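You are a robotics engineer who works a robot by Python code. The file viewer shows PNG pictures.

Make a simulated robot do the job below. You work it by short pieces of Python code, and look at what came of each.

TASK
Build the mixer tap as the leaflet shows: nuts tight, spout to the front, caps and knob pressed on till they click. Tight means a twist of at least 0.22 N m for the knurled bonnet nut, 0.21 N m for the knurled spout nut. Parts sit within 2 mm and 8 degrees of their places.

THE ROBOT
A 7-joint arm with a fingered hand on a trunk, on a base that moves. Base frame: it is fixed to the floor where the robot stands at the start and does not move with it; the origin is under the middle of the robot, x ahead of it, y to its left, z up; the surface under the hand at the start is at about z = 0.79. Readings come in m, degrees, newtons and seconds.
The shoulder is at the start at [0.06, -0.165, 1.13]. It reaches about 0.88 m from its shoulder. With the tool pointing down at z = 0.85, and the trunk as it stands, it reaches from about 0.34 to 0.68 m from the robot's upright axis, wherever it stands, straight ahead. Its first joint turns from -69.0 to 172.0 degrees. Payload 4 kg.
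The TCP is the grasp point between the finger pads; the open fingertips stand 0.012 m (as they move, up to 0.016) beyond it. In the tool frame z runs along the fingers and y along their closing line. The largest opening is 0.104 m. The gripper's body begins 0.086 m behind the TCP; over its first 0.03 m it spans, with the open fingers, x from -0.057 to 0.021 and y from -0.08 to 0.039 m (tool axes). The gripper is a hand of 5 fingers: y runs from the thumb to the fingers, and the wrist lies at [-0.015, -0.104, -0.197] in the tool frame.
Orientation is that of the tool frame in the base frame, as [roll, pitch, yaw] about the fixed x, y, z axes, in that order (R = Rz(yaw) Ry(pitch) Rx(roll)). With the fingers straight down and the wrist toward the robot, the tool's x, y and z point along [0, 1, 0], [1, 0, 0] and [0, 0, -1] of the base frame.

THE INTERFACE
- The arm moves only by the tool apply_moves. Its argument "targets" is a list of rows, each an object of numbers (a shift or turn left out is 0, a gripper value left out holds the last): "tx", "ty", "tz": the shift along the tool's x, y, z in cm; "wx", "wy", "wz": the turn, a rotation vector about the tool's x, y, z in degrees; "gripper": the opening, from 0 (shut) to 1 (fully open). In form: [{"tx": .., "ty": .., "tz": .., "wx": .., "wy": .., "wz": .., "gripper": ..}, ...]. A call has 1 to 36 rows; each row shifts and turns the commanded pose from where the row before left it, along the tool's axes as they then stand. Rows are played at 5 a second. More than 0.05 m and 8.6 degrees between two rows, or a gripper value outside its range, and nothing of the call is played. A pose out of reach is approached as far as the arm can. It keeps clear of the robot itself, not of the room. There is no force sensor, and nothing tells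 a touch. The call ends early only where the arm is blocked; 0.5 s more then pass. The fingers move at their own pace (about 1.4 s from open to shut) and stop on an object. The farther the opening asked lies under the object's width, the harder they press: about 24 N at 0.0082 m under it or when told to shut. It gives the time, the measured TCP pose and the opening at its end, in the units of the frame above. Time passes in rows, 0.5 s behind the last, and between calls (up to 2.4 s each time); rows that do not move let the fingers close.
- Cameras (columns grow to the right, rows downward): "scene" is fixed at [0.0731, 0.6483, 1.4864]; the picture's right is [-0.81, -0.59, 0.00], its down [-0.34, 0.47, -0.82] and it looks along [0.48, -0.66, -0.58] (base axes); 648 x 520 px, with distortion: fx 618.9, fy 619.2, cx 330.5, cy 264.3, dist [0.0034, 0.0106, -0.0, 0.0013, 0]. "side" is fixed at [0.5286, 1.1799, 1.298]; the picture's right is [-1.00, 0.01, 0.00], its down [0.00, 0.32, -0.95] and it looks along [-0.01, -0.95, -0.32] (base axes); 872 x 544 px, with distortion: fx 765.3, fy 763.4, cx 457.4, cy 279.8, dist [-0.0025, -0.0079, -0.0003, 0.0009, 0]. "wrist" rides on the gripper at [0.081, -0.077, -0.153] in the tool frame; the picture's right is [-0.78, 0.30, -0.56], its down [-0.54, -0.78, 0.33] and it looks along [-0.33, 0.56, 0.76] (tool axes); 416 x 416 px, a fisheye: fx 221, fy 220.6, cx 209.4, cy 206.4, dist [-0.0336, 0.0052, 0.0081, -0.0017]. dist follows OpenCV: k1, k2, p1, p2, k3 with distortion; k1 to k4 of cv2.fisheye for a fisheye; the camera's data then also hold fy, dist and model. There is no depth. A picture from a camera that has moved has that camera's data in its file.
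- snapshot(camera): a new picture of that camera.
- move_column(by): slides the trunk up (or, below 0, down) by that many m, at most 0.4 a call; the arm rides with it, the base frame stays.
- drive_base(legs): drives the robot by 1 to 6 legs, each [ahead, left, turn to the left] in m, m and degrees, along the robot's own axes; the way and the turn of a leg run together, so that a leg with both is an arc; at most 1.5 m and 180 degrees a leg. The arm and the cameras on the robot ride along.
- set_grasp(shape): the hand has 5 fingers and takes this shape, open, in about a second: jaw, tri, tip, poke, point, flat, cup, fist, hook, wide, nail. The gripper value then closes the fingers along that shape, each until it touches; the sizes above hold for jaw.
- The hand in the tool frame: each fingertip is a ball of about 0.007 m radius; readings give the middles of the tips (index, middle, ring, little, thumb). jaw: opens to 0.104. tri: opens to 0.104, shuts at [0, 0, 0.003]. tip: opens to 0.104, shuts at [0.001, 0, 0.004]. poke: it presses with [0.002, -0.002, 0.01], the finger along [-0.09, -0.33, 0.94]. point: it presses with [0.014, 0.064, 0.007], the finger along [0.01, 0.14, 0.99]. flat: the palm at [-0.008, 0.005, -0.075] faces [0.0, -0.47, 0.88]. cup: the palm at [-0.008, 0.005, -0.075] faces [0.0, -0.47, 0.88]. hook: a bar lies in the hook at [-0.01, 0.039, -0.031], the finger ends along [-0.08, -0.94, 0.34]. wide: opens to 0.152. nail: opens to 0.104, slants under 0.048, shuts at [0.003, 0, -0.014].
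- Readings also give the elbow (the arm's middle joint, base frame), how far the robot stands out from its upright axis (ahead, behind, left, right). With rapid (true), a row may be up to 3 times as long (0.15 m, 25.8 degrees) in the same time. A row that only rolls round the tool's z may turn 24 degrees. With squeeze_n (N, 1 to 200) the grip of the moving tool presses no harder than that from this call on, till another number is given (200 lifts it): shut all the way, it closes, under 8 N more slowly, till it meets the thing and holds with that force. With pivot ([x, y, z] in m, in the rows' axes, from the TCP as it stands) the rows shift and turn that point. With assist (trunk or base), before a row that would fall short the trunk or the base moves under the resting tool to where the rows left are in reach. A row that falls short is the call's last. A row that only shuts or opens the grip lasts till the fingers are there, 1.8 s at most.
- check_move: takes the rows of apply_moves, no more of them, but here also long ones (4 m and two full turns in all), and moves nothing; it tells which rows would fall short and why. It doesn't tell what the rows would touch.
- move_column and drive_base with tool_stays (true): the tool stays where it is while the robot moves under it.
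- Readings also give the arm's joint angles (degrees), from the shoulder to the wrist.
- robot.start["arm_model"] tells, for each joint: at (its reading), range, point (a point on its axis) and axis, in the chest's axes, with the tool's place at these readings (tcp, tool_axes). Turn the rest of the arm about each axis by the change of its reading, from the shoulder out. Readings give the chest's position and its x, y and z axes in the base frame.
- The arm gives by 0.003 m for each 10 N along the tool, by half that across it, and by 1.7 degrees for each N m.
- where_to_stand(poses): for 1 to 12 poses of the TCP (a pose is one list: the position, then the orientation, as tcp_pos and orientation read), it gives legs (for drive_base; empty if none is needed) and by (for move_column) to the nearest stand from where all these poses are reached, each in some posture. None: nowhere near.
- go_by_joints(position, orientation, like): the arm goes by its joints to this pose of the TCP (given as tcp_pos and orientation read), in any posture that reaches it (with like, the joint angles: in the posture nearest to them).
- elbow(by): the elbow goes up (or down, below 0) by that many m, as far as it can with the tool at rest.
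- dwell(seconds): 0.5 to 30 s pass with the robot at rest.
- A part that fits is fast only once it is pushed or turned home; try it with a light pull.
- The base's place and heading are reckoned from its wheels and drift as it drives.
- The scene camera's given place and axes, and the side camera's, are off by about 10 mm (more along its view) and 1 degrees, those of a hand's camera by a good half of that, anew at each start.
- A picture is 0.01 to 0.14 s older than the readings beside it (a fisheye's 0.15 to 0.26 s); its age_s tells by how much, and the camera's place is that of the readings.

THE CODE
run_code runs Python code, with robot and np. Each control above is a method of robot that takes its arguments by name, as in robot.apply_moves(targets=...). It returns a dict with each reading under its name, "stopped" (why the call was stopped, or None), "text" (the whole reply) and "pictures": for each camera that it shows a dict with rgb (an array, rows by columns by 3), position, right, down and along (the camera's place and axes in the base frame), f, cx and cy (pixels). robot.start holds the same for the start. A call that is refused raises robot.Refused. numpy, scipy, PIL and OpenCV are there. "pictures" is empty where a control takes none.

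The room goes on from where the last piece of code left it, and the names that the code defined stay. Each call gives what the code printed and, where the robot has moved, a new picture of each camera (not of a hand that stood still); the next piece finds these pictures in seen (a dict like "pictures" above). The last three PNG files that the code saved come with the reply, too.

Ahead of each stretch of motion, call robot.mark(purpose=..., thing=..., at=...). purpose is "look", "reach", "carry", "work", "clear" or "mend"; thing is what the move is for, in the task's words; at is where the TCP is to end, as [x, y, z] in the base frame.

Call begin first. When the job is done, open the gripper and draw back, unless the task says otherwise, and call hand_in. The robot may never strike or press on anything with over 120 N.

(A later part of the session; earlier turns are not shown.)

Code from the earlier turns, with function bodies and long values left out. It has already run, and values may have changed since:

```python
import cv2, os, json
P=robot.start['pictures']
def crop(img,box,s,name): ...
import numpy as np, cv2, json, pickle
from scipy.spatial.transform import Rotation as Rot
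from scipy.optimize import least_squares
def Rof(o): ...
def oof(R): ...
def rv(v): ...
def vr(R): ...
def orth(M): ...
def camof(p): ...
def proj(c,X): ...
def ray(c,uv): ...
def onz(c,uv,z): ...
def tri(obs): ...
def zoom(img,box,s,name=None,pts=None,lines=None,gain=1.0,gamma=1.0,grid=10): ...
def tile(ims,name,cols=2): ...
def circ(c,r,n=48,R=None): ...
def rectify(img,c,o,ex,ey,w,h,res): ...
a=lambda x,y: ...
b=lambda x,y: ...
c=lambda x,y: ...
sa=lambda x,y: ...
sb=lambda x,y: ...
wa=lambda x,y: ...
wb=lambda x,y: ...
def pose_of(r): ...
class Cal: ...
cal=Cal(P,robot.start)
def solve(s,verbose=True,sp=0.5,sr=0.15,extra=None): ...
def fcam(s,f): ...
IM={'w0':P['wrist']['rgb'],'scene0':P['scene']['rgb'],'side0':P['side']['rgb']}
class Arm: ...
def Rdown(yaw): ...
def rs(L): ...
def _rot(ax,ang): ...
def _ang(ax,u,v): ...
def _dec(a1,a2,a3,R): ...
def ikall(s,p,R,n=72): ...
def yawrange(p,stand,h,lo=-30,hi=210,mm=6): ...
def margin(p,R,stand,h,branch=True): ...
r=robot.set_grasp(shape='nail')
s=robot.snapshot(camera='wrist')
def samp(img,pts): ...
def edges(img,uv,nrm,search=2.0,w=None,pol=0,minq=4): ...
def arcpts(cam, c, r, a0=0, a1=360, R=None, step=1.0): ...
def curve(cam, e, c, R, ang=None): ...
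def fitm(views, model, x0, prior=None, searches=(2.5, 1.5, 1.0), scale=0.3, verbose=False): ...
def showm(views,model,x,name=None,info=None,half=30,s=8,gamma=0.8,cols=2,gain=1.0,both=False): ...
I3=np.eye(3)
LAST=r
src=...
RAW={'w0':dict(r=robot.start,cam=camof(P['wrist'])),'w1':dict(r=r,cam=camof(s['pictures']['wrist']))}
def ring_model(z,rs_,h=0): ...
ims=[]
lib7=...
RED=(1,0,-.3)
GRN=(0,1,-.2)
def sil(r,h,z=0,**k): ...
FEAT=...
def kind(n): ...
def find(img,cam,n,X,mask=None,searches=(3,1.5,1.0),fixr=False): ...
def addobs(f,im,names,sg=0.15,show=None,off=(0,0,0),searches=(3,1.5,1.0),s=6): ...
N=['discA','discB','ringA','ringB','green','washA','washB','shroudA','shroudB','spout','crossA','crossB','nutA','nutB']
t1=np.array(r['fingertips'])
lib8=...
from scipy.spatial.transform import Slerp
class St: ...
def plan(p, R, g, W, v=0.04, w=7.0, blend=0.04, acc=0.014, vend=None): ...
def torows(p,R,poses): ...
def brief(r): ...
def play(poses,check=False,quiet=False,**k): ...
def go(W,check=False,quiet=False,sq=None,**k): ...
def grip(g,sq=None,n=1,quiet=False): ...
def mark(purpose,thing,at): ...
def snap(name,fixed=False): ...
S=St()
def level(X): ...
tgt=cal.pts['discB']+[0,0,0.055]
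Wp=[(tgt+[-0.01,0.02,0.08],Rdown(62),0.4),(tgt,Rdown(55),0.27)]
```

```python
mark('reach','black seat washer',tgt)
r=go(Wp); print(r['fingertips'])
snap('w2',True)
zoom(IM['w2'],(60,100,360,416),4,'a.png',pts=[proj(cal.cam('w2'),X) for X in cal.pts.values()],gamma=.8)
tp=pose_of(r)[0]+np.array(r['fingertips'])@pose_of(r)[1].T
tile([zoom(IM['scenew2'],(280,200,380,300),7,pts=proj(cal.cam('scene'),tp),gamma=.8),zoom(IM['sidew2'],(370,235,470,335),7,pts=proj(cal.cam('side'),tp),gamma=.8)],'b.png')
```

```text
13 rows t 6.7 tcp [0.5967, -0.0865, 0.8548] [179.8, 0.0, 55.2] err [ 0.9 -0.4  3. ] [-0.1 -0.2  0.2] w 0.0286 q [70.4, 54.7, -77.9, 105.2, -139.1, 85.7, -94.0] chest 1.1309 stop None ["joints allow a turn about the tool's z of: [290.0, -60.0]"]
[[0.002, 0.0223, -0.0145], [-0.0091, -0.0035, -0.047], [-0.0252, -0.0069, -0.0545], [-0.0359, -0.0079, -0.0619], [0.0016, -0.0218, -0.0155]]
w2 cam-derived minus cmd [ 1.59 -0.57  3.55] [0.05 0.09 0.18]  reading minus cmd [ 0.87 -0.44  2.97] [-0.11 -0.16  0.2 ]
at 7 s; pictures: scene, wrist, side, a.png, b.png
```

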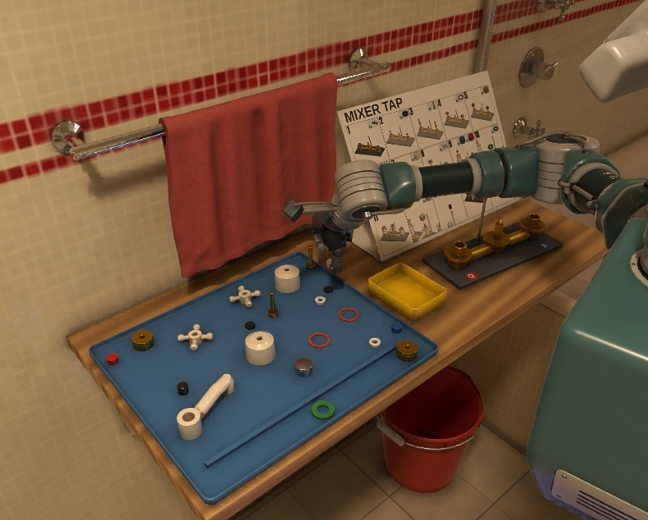

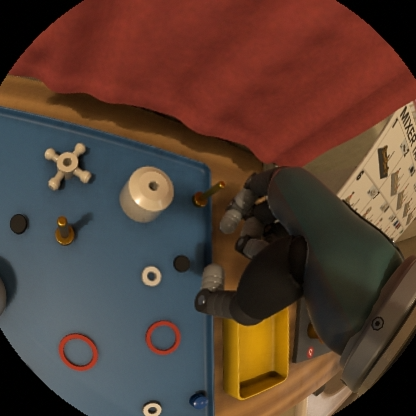

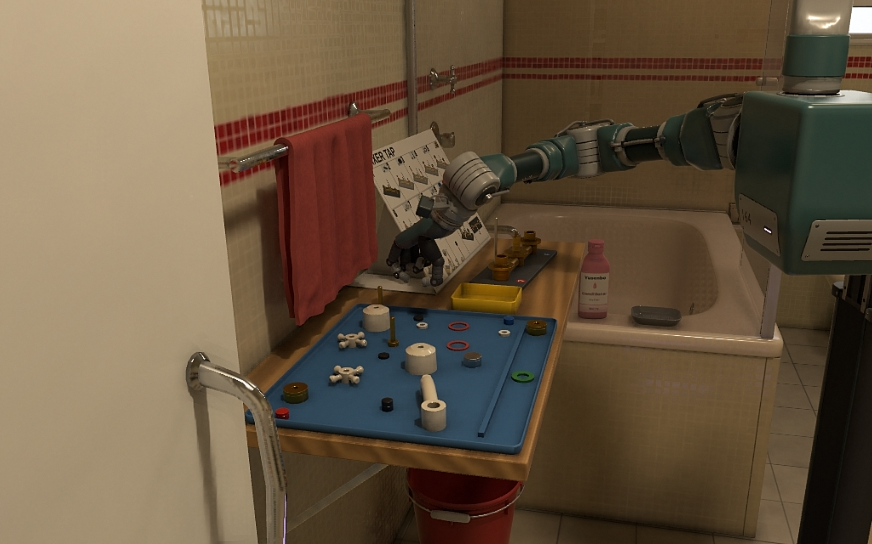

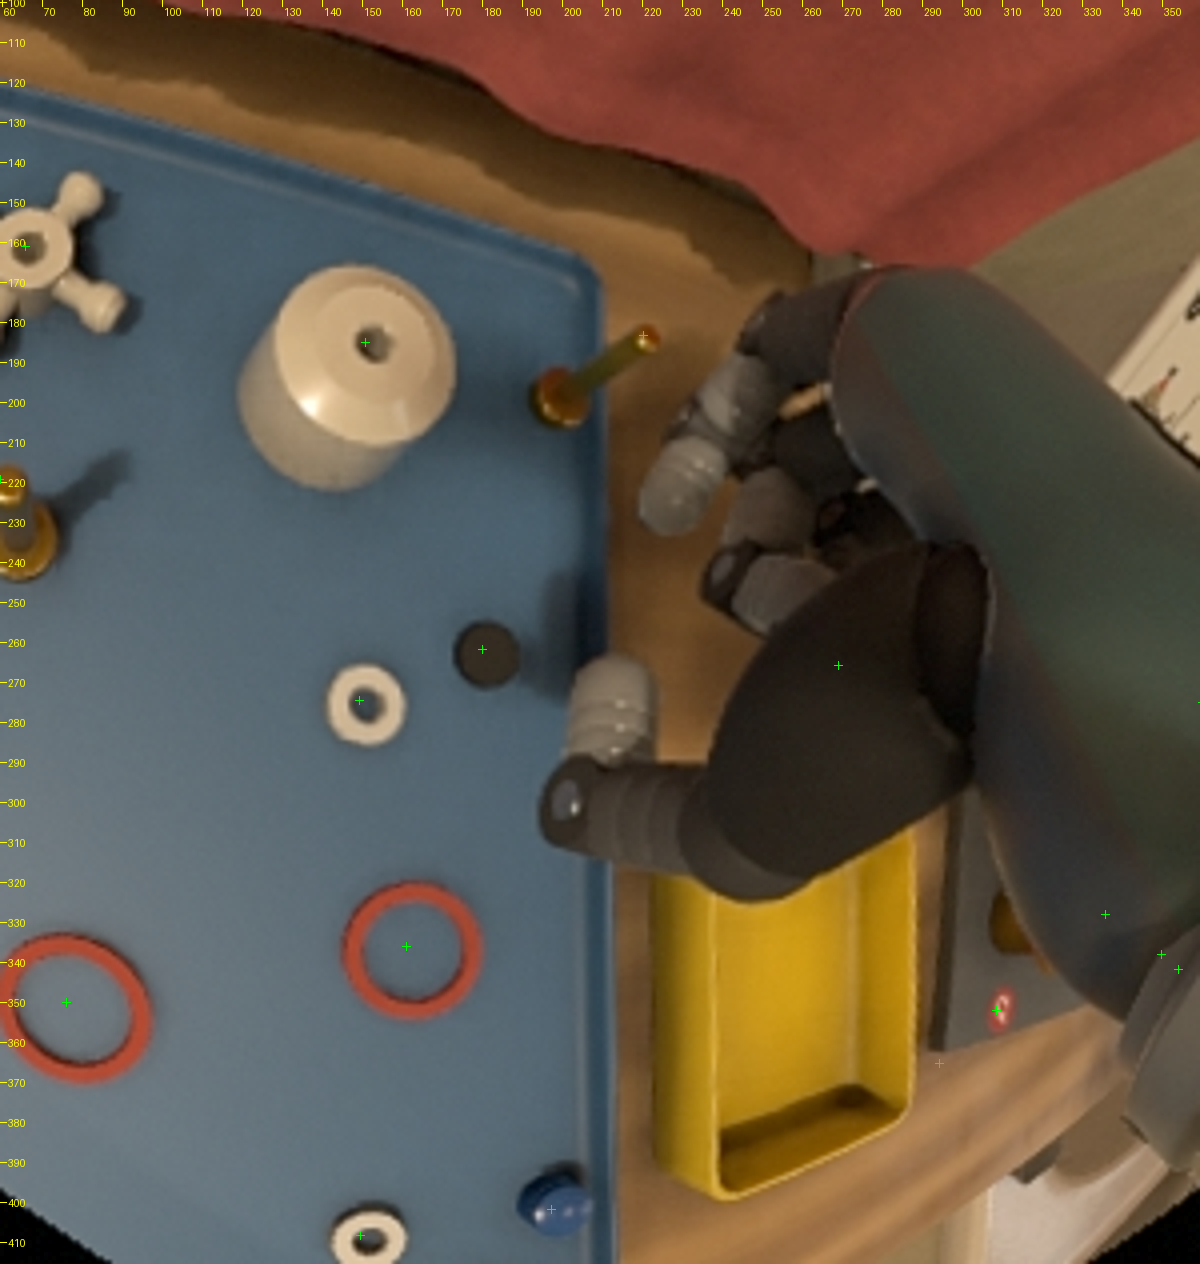

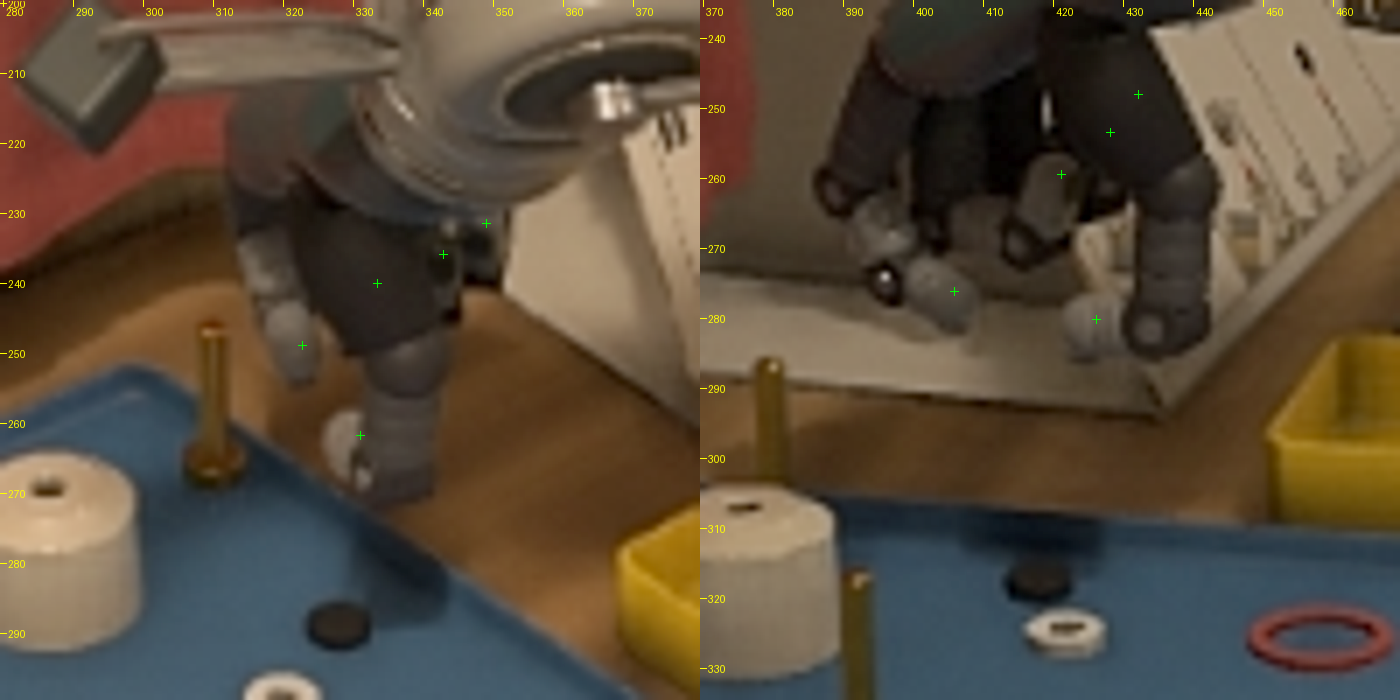

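```python
cal.fs['w2']=[.7,.7,.7,.15,.15,.15]
addobs('w2','w2',['discA','discB','ringA','ringB','washA','washB','shroudB','crossB'],show='a.png',searches=(4,2,1))
def tipfit(img,cam,X,dirn,span=100,r0=7.5,pol=0):
    # outline of a ball at X, on the side 'dirn' (picture angle, degrees)
    u=proj(cam,X); d=np.linalg.norm(X-cam['pos']); v=(X-cam['pos'])/d
    e1=ray(cam,u+[np.cos(np.radians(dirn)),np.sin(np.radians(dirn))])-v; e1-=v*(e1@v); e1/=np.linalg.norm(e1); e2=np.cross(v,e1)
    a=np.radians(np.linspace(-span,span,40)); n=np.outer(np.cos(a),e1)+np.outer(np.sin(a),e2)
    x=np.array([0,0,r0])
    for se in(3,1.5,1):
        f=lambda x:proj(cam,X+1e-3*(x[0]*e1+x[1]*e2+x[2]*n))
        uv=f(x); nr=f(x+[0,0,.01])-uv; nr/=np.linalg.norm(nr,axis=1)[:,None]
        dd,q,ok=edges(img,uv,nr,se,pol=pol); p=uv+dd[:,None]*nr
        x=least_squares(lambda x:np.r_[((p-f(x))*nr).sum(1)[ok],(x[2]-r0)*.3],x,loss='cauchy',f_scale=.3).x
    return proj(cam,X+1e-3*(x[0]*e1+x[1]*e2)),x,f(x)
cal.solve(1,extra=level)
t2=np.array(r['fingertips']); c2=cal.cam('w2'); p2,R2=cal.frames['w2']; d=cal.dp['w2']; p2=p2+d[:3]*1e-3; R2=rv(d[3:])@R2
L=[];pts=[]
for i,dn in((0,120),(4,-80)):
    u,x,l=tipfit(IM['w2'],c2,p2+R2@t2[i],dn); print(i,u,x); L.append(l); pts+=[u,proj(c2,p2+R2@t2[i])]
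zoom(IM['w2'],(165,200,265,310),10,'b.png',lines=L,pts=pts,gamma=.7)
print({n:cal.pts[n] for n in('discB','discA','seatL','seatR')})
```

```text
w2 {'discA': ([-1.5, -0.4], [8.95], np.float64(0.1)), 'discB': ([-1.6, -2.0], [8.86], np.float64(0.12)), 'ringA': ([-2.5, -0.9], [17.9, 13.89], np.float64(0.18)), 'ringB': ([-2.2, -1.8], [18.01, 13.7], np.float64(0.12)), 'washA': ([-2.9, -1.6], [9.49, 4.59], np.float64(0.07)), 'washB': ([-1.4, -1.7], [9.55, 4.57], np.float64(0.16)), 'shroudB': ([-0.5, -2.0], [4.57], np.float64(0.25)), 'crossB': ([-0.6, -1.0], [4.56], np.float64(0.08))}
cost 30.90346695179807 n 159
scene [-6.41  1.37  0.19 -0.5   0.1  -0.23] +- [2.5  2.53 1.94 0.08 0.08 0.19]
side [ 8.66 -4.5  -9.83 -0.28 -0.21  0.18] +- [3.86 3.24 1.88 0.08 0.07 0.19]
wrist [ 0.23  7.21  7.6  -0.02  0.08  0.32] +- [0.72 0.77 0.69 0.13 0.12 0.2 ]
  w0 [ 1.08  2.14 -0.4  -0.02 -0.03  0.  ]
  w1 [-0.21 -0.29  0.6  -0.02  0.    0.01]
  w2 [ 0.34  0.48 -0.64  0.02 -0.01 -0.07]
scene rms 0.19 []
side rms 0.17 []
w0 rms 0.21 []
w1 rms 0.07 []
w2 rms 0.04 []
0 [227.707  225.0338] [ 1.9125 -0.204   6.9495]
4 [213.3257 274.1919] [-1.0166 -0.6805  7.8567]
{'discB': array([ 0.5946, -0.0863,  0.7983]), 'discA': array([0.643 , 0.0744, 0.7983]), 'seatL': array([ 0.436 , -0.2861,  0.8517]), 'seatR': array([ 0.3612, -0.4707,  0.8516])}
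at 7 s; pictures: a.png, b.png
```

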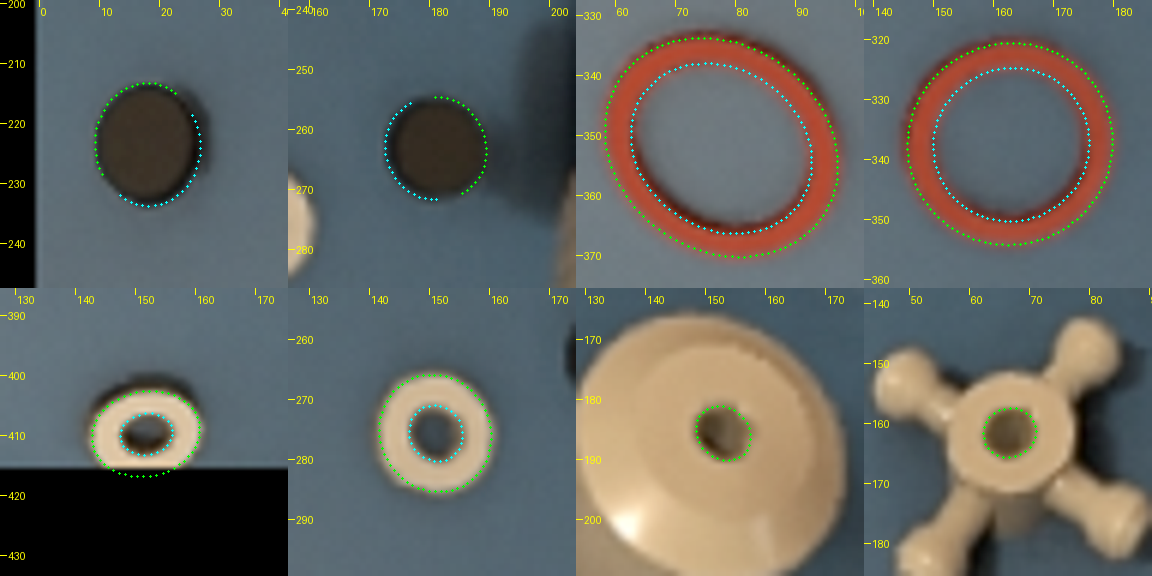

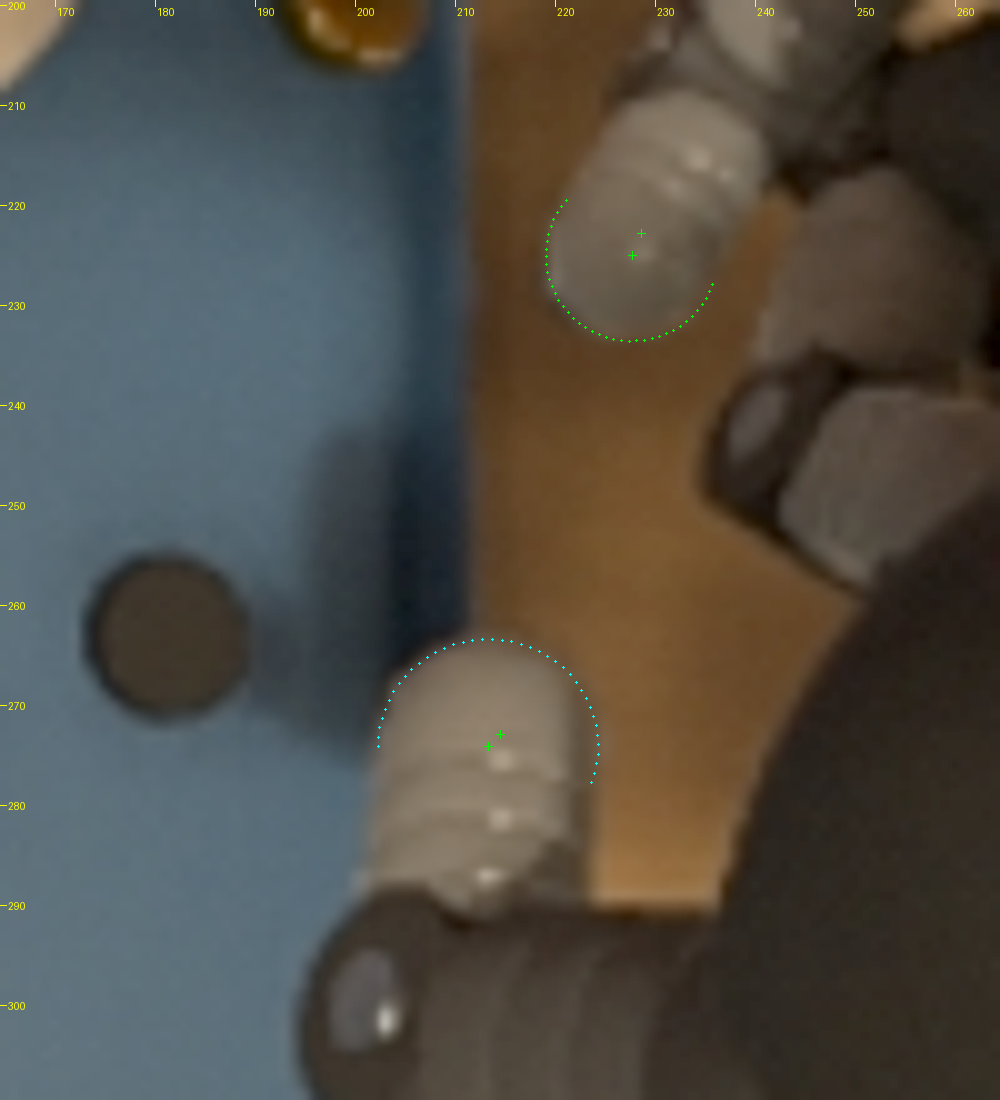

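```python
cal.tobs+=[('wrist','w2',t2[0],(227.7,225.0),1.5),('wrist','w2',t2[4],(213.3,274.2),1.5),('side','w2',t2[0],(404,277.3),1),('side','w2',t2[4],(424.5,281),1),('scene','w2',t2[0],(321.8,249.5),1)]
cal.solve(2,extra=level)
def actual(f):
    p,R=cal.frames[f]; d=cal.dp.get(f,np.zeros(6)); return p+d[:3]*1e-3,rv(d[3:])@R
pa,Ra=actual('w2'); OFF=pa-S.p; print(OFF, vr(Ra@S.R.T))
ZM=cal.pts['discB'][2]-0.004; print(ZM,cal.pts['discB'])
Rg=Rdown(62); mid=np.array([0.0022,0.0002,0])
tgt=cal.pts['discB']-Rg@mid; tgt[2]=ZM-0.004
mark('reach','black seat washer',tgt)
r=go([(tgt-OFF+[0,0,0.02],Rg),(tgt-OFF,Rg)],v=0.025,acc=0.008); print(r['fingertips'])
snap('w3',True)
zoom(IM['w3'],(150,180,290,320),7,'a.png',gamma=.7)
tile([zoom(IM['scenew3'],(290,235,370,315),8,gamma=.7),zoom(IM['sidew3'],(380,265,460,345),8,gamma=.7)],'b.png')
```

```text
cost 32.85932229920516 n 169
scene [-6.32  1.35  0.21 -0.51  0.1  -0.23] +- [2.49 2.53 1.94 0.08 0.08 0.19]
side [ 8.71 -4.6  -9.9  -0.29 -0.22  0.18] +- [3.83 3.24 1.89 0.08 0.07 0.19]
wrist [0.12 7.5  7.5  0.01 0.08 0.32] +- [0.67 0.71 0.65 0.13 0.12 0.2 ]
  w0 [ 1.07  2.07 -0.38 -0.01 -0.04  0.  ]
  w1 [-0.21 -0.31  0.62 -0.02 -0.    0.  ]
  w2 [ 0.35  0.52 -0.7   0.01 -0.01 -0.07]
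scene rms 0.19 []
side rms 0.17 []
w0 rms 0.21 []
w1 rms 0.07 []
w2 rms 0.04 []
tip scene w0 [0.2 0.2]
tip scene w0 [-0.1 -0.3]
tip side w0 [ 0.3 -0. ]
tip side w0 [0.5 0.2]
tip wrist w0 [ 0.6 -0.8]
tip wrist w0 [-0.9 -0.6]
tip wrist w0 [-1.2  0.2]
tip wrist w0 [0.6 0.1]
tip scene w1 [-0.1 -0. ]
tip scene w1 [-0.  -0.5]
tip side w1 [-0.6  1. ]
tip side w1 [0.  0.5]
tip wrist w1 [0.4 1.3]
tip wrist w2 [ 0.8 -2. ]
tip wrist w2 [ 0.9 -1. ]
tip side w2 [0.7 0. ]
tip side w2 [0.6 0.1]
tip scene w2 [-0.2  0. ]
[0.0016 0.     0.0026] [0.0574 0.0756 0.108 ]
0.794331121742051 [ 0.5947 -0.0864  0.7983]
6 rows t 8.3 tcp [0.5909, -0.0873, 0.7898] [179.8, -0.1, 61.8] err [-1.  1.  2.] [-0.  -0.2 -0.2] w 0.0286 q [64.2, 55.8, -81.0, 103.7, -144.7, 74.6, -95.8] chest 1.1309 stop None ["joints allow a turn about the tool's z of: [290.0, -50.0]"]
[[0.002, 0.0223, -0.0145], [-0.0091, -0.0035, -0.047], [-0.0252, -0.0069, -0.0545], [-0.0359, -0.0079, -0.0619], [0.0016, -0.0218, -0.0155]]
w3 cam-derived minus cmd [-0.21  1.46  1.84] [ 0.03 -0.12 -0.03]  reading minus cmd [-1.04  0.98  2.03] [-0.01 -0.22 -0.2 ]
at 8 s; pictures: scene, wrist, side, a.png, b.png
```

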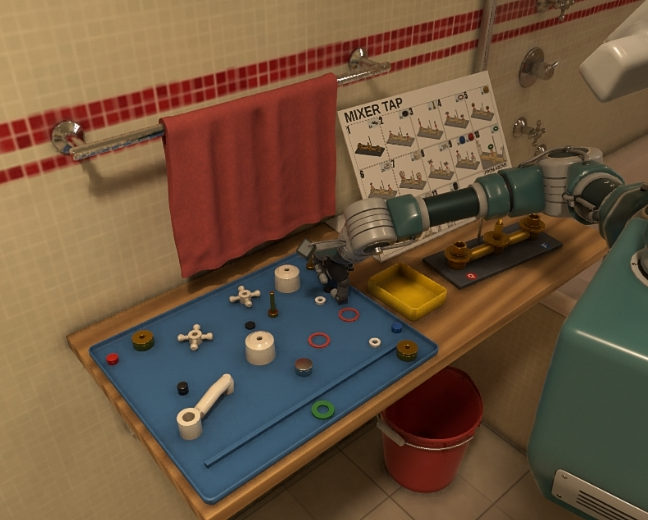

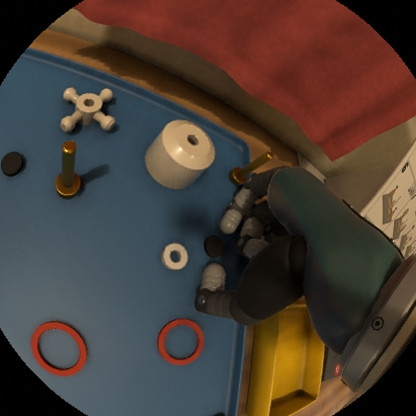

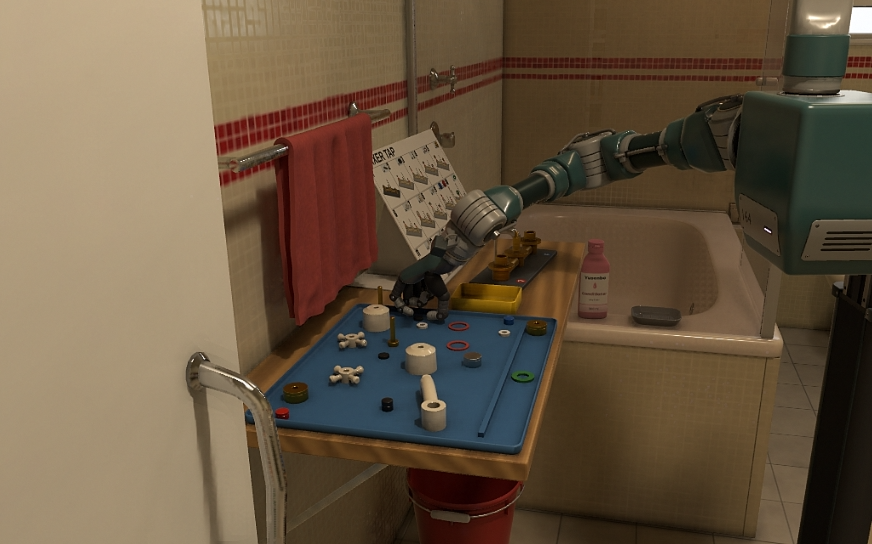

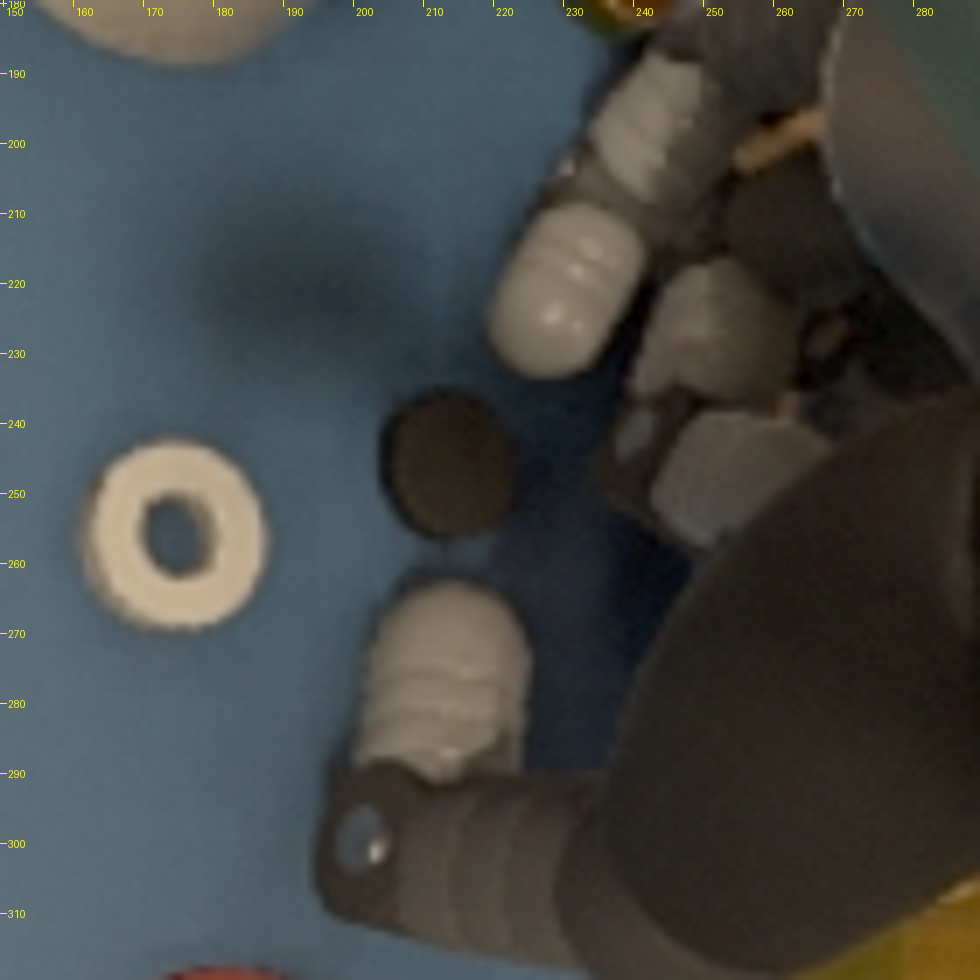

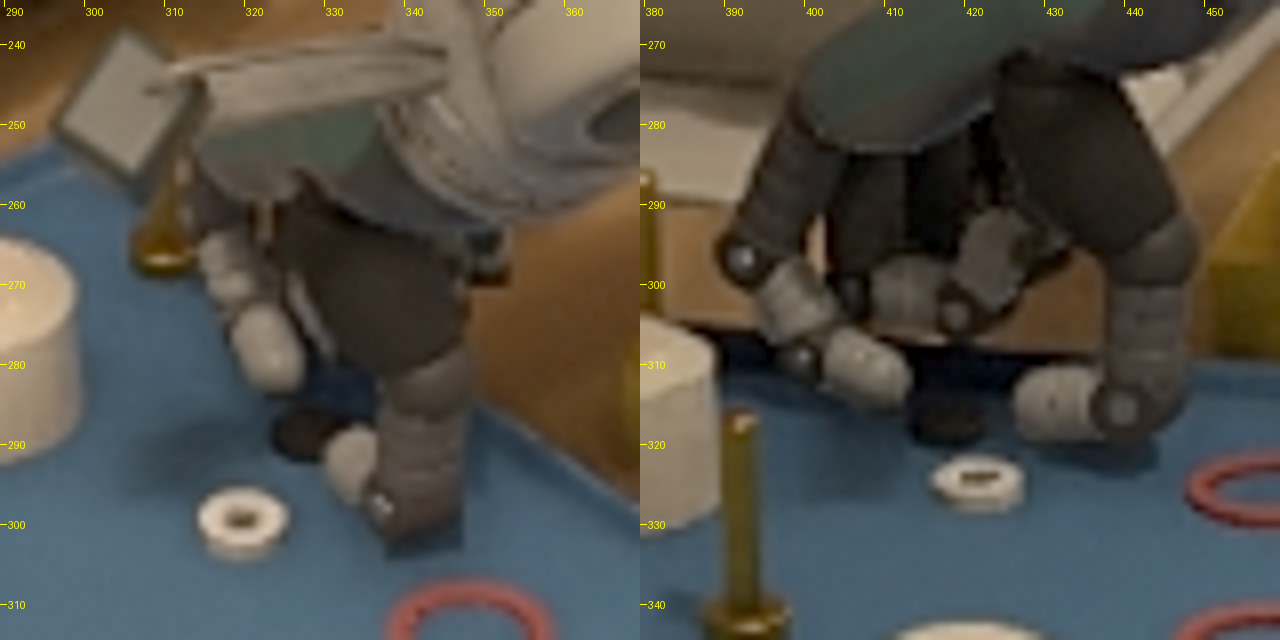

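```python
def report(f):
    pa,Ra=actual(f); w=RAW[f]; c=w['cam']; R=c['R']@cal.wR.T; p=c['pos']-R@cal.wp; pr,Rr=pose_of(w['r'])
    print(f,'act',pa,'| act-cam',((pa-p)*1e3).round(1),vr(Ra@R.T).round(2),'| act-read',((pa-pr)*1e3).round(1),vr(Ra@Rr.T).round(2),end=' ')
    if 'cmd' in w: print('| act-cmd',((pa-w['cmd'][0])*1e3).round(1),vr(Ra@w['cmd'][1].T).round(2),end='')
    print()
def intool(f,X):
    pa,Ra=actual(f); return Ra.T@(np.asarray(X)-pa)
cal.fs['w3']=[.7,.7,.7,.15,.15,.15]
addobs('w3','w3',['discA','discB','ringA','ringB','washB','shroudB','crossB'],show='a.png',searches=(4,2,1))
cal.solve(1,extra=level)
for f in('w0','w1','w2','w3'): report(f)
print(intool('w3',cal.pts['discB'])*1e3, cal.pts['discB'])
```

```text
w3 {'discA': ([-1.4, -1.3], [8.55], np.float64(0.13)), 'discB': ([-0.0, 2.1], [8.61], np.float64(0.17)), 'ringA': ([1.4, -0.7], [17.25, 13.29], np.float64(0.29)), 'ringB': ([1.6, 1.5], [17.38, 13.21], np.float64(0.19)), 'washB': ([0.1, 1.6], [9.17, 4.35], np.float64(0.21)), 'shroudB': ([-2.1, 1.9], [4.52], np.float64(0.2)), 'crossB': ([-2.8, -0.2], [4.31], np.float64(0.1))}
cost 38.39402371967053 n 183
scene [-8.46  3.28  2.11 -0.47  0.12 -0.19] +- [2.39 2.36 1.89 0.08 0.08 0.18]
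side [ 8.12  0.06 -8.85 -0.26 -0.2   0.22] +- [3.64 3.05 1.84 0.07 0.07 0.18]
wrist [0.13 7.49 6.81 0.08 0.14 0.3 ] +- [0.63 0.67 0.64 0.12 0.11 0.18]
  w0 [ 1.17  1.73 -0.68 -0.03 -0.06  0.02]
  w1 [-0.19 -0.13  0.46 -0.01 -0.03  0.02]
  w2 [ 0.67  0.27 -2.11 -0.03 -0.05 -0.04]
  w3 [-0.3  -0.12  1.41  0.06  0.09 -0.03]
scene rms 0.19 []
side rms 0.17 []
w0 rms 0.21 []
w1 rms 0.07 []
w2 rms 0.05 []
w3 rms 0.05 []
w0 act [ 0.5212 -0.0383  1.0915] | act-cam [0.6 1.9 0.2] [-0.03 -0.06  0.02] | act-read [ 1.2  1.7 -0.7] [-0.03 -0.06  0.02] 
w1 act [0.5359 0.1251 1.0915] | act-cam [ 0.3 -0.4 -0.4] [-0.01  0.01 -0.05] | act-read [-0.2 -0.1  0.5] [-0.01 -0.03  0.02] 
w2 act [ 0.5977 -0.0863  0.853 ] | act-cam [ 0.3  0.3 -2.4] [-0.03 -0.05 -0.04] | act-read [ 1.   0.2 -1.8] [ 0.13  0.2  -0.07] | act-cmd [ 1.9 -0.2  1.1] [0.02 0.04 0.13]
w3 act [ 0.591  -0.0872  0.7911] | act-cam [-0.7 -0.4  1.5] [ 0.06  0.09 -0.03] | act-read [0.1 0.1 1.3] [0.1  0.19 0.14] | act-cmd [-0.9  1.1  3.3] [ 0.1  -0.03 -0.06]
[ 2.2427  3.4094 -5.5585] [ 0.5951 -0.0868  0.7967]
at 8 s; pictures: a.png
```

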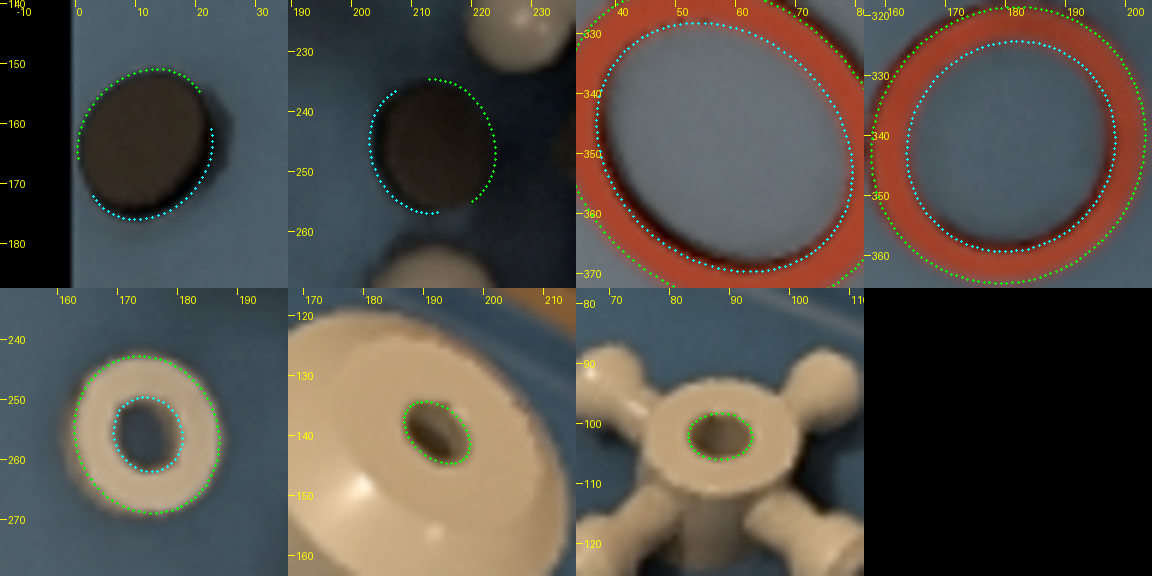

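```python
snap('w3b')
print(RAW['w3']['cam']['pos'],RAW['w3b']['cam']['pos'],seen['wrist']['position'],seen['wrist']['age_s'])
IM['w3c']=seen['wrist']['rgb']
c3=cal.cam('w3')
for im in('w3','w3b','w3c'):
    print(im,[(n,(proj(c3,find(IM[im],c3,n,cal.pts[n])[0])).round(2).tolist()) for n in ['discA','ringA','ringB','washB','shroudB','crossB']])
print(sorted(os.listdir('pics')))
```

```text
w3b cam-derived minus cmd [-0.21  1.46  1.84] [ 0.03 -0.12 -0.03]  reading minus cmd [-1.04  0.98  2.03] [-0.01 -0.22 -0.2 ]
[0.561  0.0207 0.9425] [0.561  0.0207 0.9425] [0.561  0.0207 0.9425] 0.246
w3 [('discA', [11.21, 161.93]), ('ringA', [58.11, 349.61]), ('ringB', [181.67, 342.25]), ('washB', [175.27, 255.9]), ('shroudB', [192.45, 139.57]), ('crossB', [88.58, 102.19])]
w3b [('discA', [11.18, 161.95]), ('ringA', [58.1, 349.59]), ('ringB', [181.65, 342.25]), ('washB', [175.27, 255.9]), ('shroudB', [192.5, 139.59]), ('crossB', [88.58, 102.19])]
w3c [('discA', [11.19, 161.94]), ('ringA', [58.1, 349.62]), ('ringB', [181.66, 342.25]), ('washB', [175.27, 255.89]), ('shroudB', [192.47, 139.58]), ('crossB', [88.57, 102.19])]
['000_scene.json', '000_scene.png', '000_side.json', '000_side.png', '000_wrist.json', '000_wrist.png', '001_scene.json', '001_scene.png', '001_side.json', '001_side.png', '001_wrist.json', '001_wrist.png', '008_scene.json', '008_scene.png', '008_side.json', '008_side.png', '008_wrist.json', '008_wrist.png', '011_wrist.json', '011_wrist.png', '012_scene.json', '012_scene.png', '012_side.json', '012_side.png', '012_wrist.json', '012_wrist.png', '014_scene.json', '014_scene.png', '014_side.json', '014_side.png', '014_wrist.json', '014_wrist.png', '016_wrist.json', '016_wrist.png', '017_scene.json', '017_scene.png', '018_side.json', '018_side.png', '019_scene.json', '019_scene.png',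 '019_side.json', '019_side.png', '019_wrist.json', '019_wrist.png', '021_wrist.json', '021_wrist.png', '022_scene.json', '022_scene.png', '023_side.json', '023_side.png', '024_scene.json', '024_scene.png', '024_side.json', '024_side.png', '024_wrist.json', '024_wrist.png', '025_wrist.json', '025_wrist.png']
at 8 s; pictures: none, as the robot has not moved
```

```python
del cal.frames['w3b']
def toolmove(d,n=None,g=None,w=(0,0,0),quiet=False,sq=None):
    d=np.array(d,float)*1e-3; n=n or max(1,int(np.ceil(np.linalg.norm(d)/0.004)))
    g=S.g if g is None else g
    kw={} if sq is None else dict(squeeze_n=sq)
    return play([(S.p+S.R@d*(i+1)/n,S.R@rv(np.array(w,float)*(i+1)/n),S.g+(g-S.g)*(i+1)/n) for i in range(n)],False,quiet,**kw)
r=toolmove([0,3.2,5.5],2); print(r['fingertips'])
snap('w4',True); cal.fs['w4']=[1,1,1,.15,.15,.15]
addobs('w4','w4',['discB','ringA','ringB','washB','shroudB','crossB'],searches=(4,2,1))
for f in('w2','w3'): cal.fs[f]=[1,1,1,.15,.15,.15]
cal.solve(0,extra=level)
for f in('w2','w3','w4'): report(f); print(intool(f,cal.pts['discB'])*1e3)
zoom(IM['w4'],(150,180,290,320),7,'a.png',gamma=.7)
tile([zoom(IM['scenew4'],(290,235,370,315),8,gamma=.7),zoom(IM['sidew4'],(380,265,460,345),8,gamma=.7)],'b.png')
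```

```text
2 rows t 9.0 tcp [0.5938, -0.0882, 0.7876] [179.7, -0.2, 61.8] err [-1.   1.6  5.3] [ 0.  -0.4 -0.2] w 0.0292 q [63.9, 55.5, -81.1, 102.6, -145.0, 73.8, -95.9] chest 1.131 stop None ["joints allow a turn about the tool's z of: [300.0, -50.0]"]
[[0.0022, 0.0213, -0.013], [-0.0091, -0.0035, -0.047], [-0.0252, -0.0069, -0.0545], [-0.0359, -0.0079, -0.0619], [0.0016, -0.0218, -0.0155]]
w4 cam-derived minus cmd [-0.95 -0.19  3.78] [-0.03 -0.18 -0.01]  reading minus cmd [-0.96  1.58  5.33] [ 0.04 -0.36 -0.2 ]
w4 {'discB': ([1.0, -0.9], [8.72], np.float64(0.18)), 'ringA': ([0.9, -1.3], [17.71, 13.65], np.float64(0.23)), 'ringB': ([1.1, -1.1], [17.84, 13.57], np.float64(0.18)), 'washB': ([1.1, -1.0], [9.47, 4.53], np.float64(0.19)), 'shroudB': ([1.1, -0.7], [4.63], np.float64(0.23)), 'crossB': ([0.5, -0.8], [4.43], np.float64(0.13))}
w2 act [ 0.5982 -0.0865  0.8529] | act-cam [ 0.7  0.1 -2.5] [-0.03 -0.03 -0.01] | act-read [ 1.5  0.  -1.9] [ 0.13  0.22 -0.03] | act-cmd [ 2.3 -0.4  1. ] [0.01 0.05 0.17]
[-2.0053 -1.8369 56.368 ]
w3 act [ 0.5914 -0.0874  0.791 ] | act-cam [-0.3 -0.6  1.4] [0.04 0.09 0.01] | act-read [ 0.5 -0.1  1.2] [0.07 0.19 0.18] | act-cmd [-0.5  0.9  3.3] [ 0.07 -0.04 -0.02]
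[ 2.178   3.4215 -5.456 ]
w4 act [ 0.5931 -0.0882  0.7868] | act-cam [-0.7  1.8  0.8] [ 0.06 -0.01 -0.11] | act-read [-0.7 -0.  -0.8] [-0.    0.17  0.08] | act-cmd [-1.7  1.6  4.6] [ 0.03 -0.19 -0.12]
[ 2.151   1.5884 -9.6469]
at 9 s; pictures: scene, wrist, side, a.png, b.png
```

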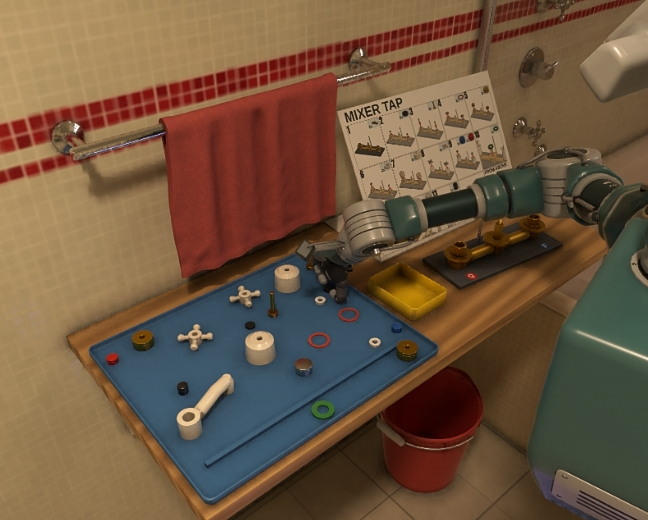

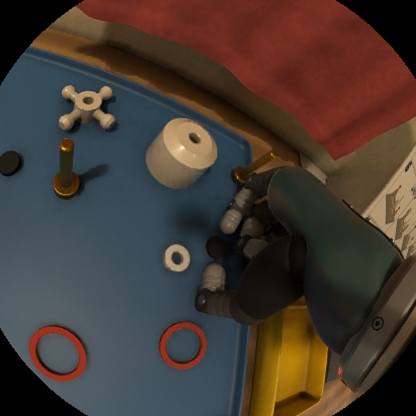

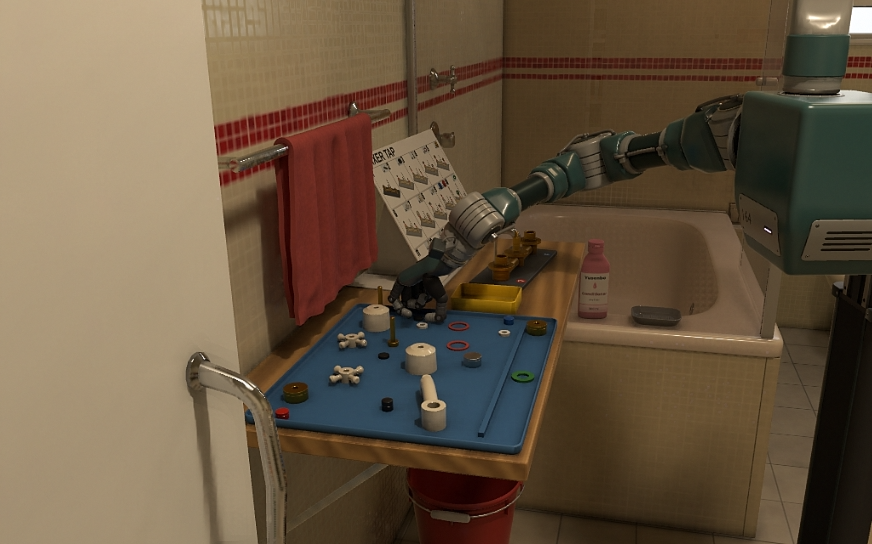

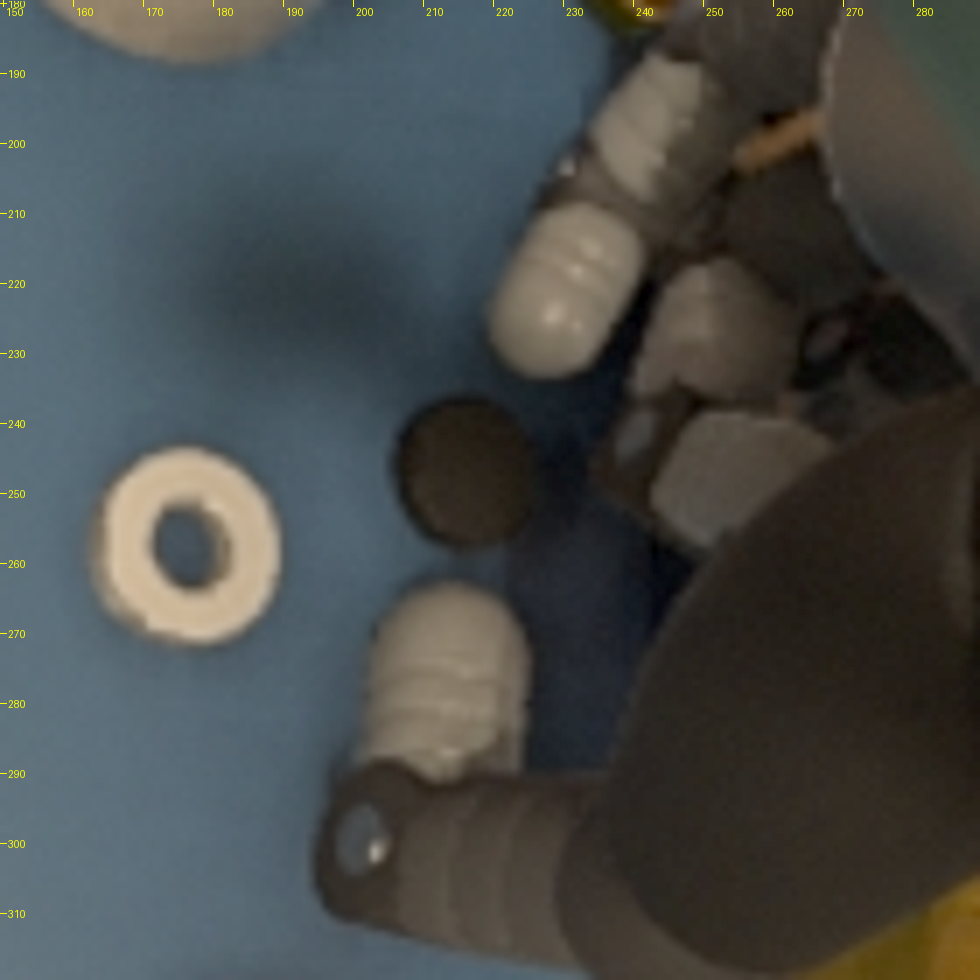

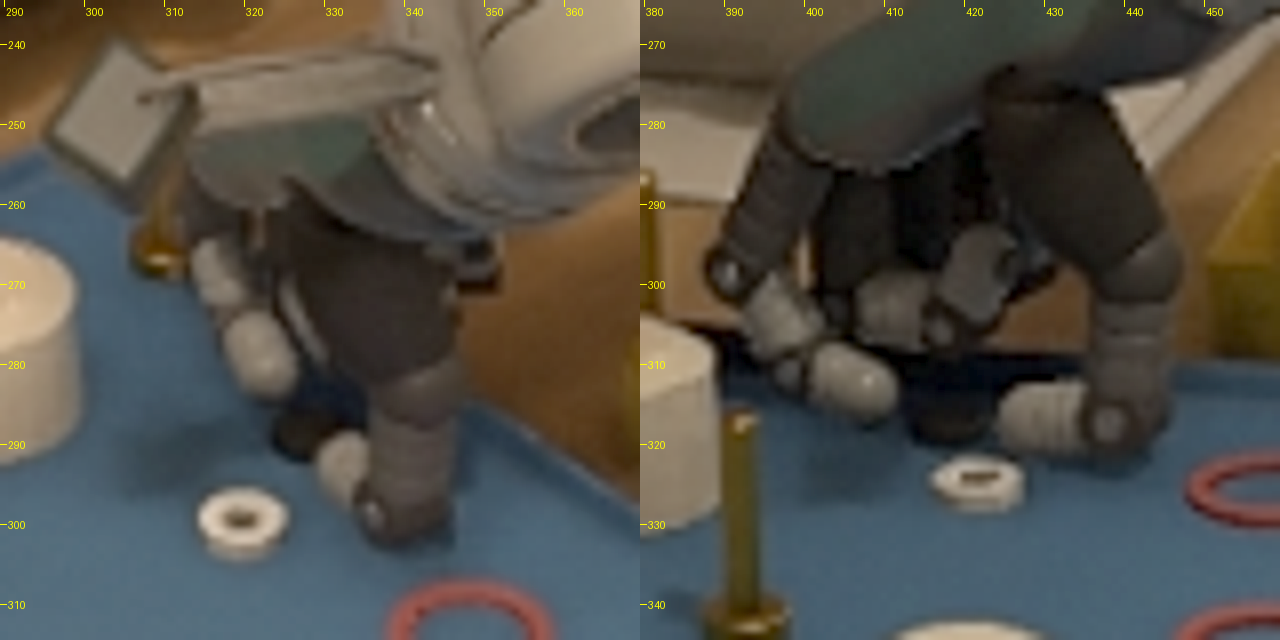

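```python
mark('reach','black seat washer',actual('w4')[0])
r=grip(0,sq=5); print(r['fingertips'])
snap('w5')
mark('carry','black seat washer',actual('w4')[0]+[0,0,0.032])
r=toolmove([0,0,-32],4); print(r['fingertips'])
snap('w6',True)
tile([zoom(IM[f],(175,200,265,300),7,gamma=.6) for f in('w5','w6')],'a.png')
tile([zoom(IM['scenew6'],(290,225,370,305),8,gamma=.7),zoom(IM['sidew6'],(380,255,460,335),8,gamma=.7)],'b.png')
```

```text
1 rows t 9.7 tcp [0.5947, -0.0898, 0.7868] [179.6, -0.4, 61.9] err [-0.1 -0.   4.5] [ 0.2 -0.5 -0.1] w 0.0193 q [63.8, 55.5, -81.1, 102.5, -145.1, 73.5, -95.9] chest 1.1313 stop None ["joints allow a turn about the tool's z of: [300.0, -50.0]"]
[[0.0037, 0.0149, -0.0144], [-0.0091, -0.0035, -0.047], [-0.0252, -0.0069, -0.0545], [-0.0359, -0.0079, -0.0619], [0.0014, -0.0175, -0.0154]]
w5 cam-derived minus cmd [-0.31  0.32  3.98] [ 0.08 -0.38 -0.  ]  reading minus cmd [-0.06 -0.02  4.53] [ 0.16 -0.54 -0.1 ]
4 rows t 11.0 tcp [0.5924, -0.0896, 0.8175] [179.7, -0.2, 61.8] err [-2.4  0.2  3.2] [ 0.  -0.4 -0.2] w 0.0122 q [66.5, 56.6, -79.7, 104.7, -142.1, 76.7, -97.8] chest 1.1312 stop None ["joints allow a turn about the tool's z of: [290.0, -50.0]"]
[[0.0027, 0.0119, -0.0142], [-0.0092, -0.0041, -0.0551], [-0.0244, -0.0068, -0.0624], [-0.036, -0.0082, -0.0687], [0.0032, -0.016, -0.0142]]
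w6 cam-derived minus cmd [-0.21  1.24  2.5 ] [ 0.11 -0.32 -0.08]  reading minus cmd [-2.36  0.18  3.23] [ 0.04 -0.36 -0.2 ]
at 11 s; pictures: scene, wrist, side, a.png, b.png
```

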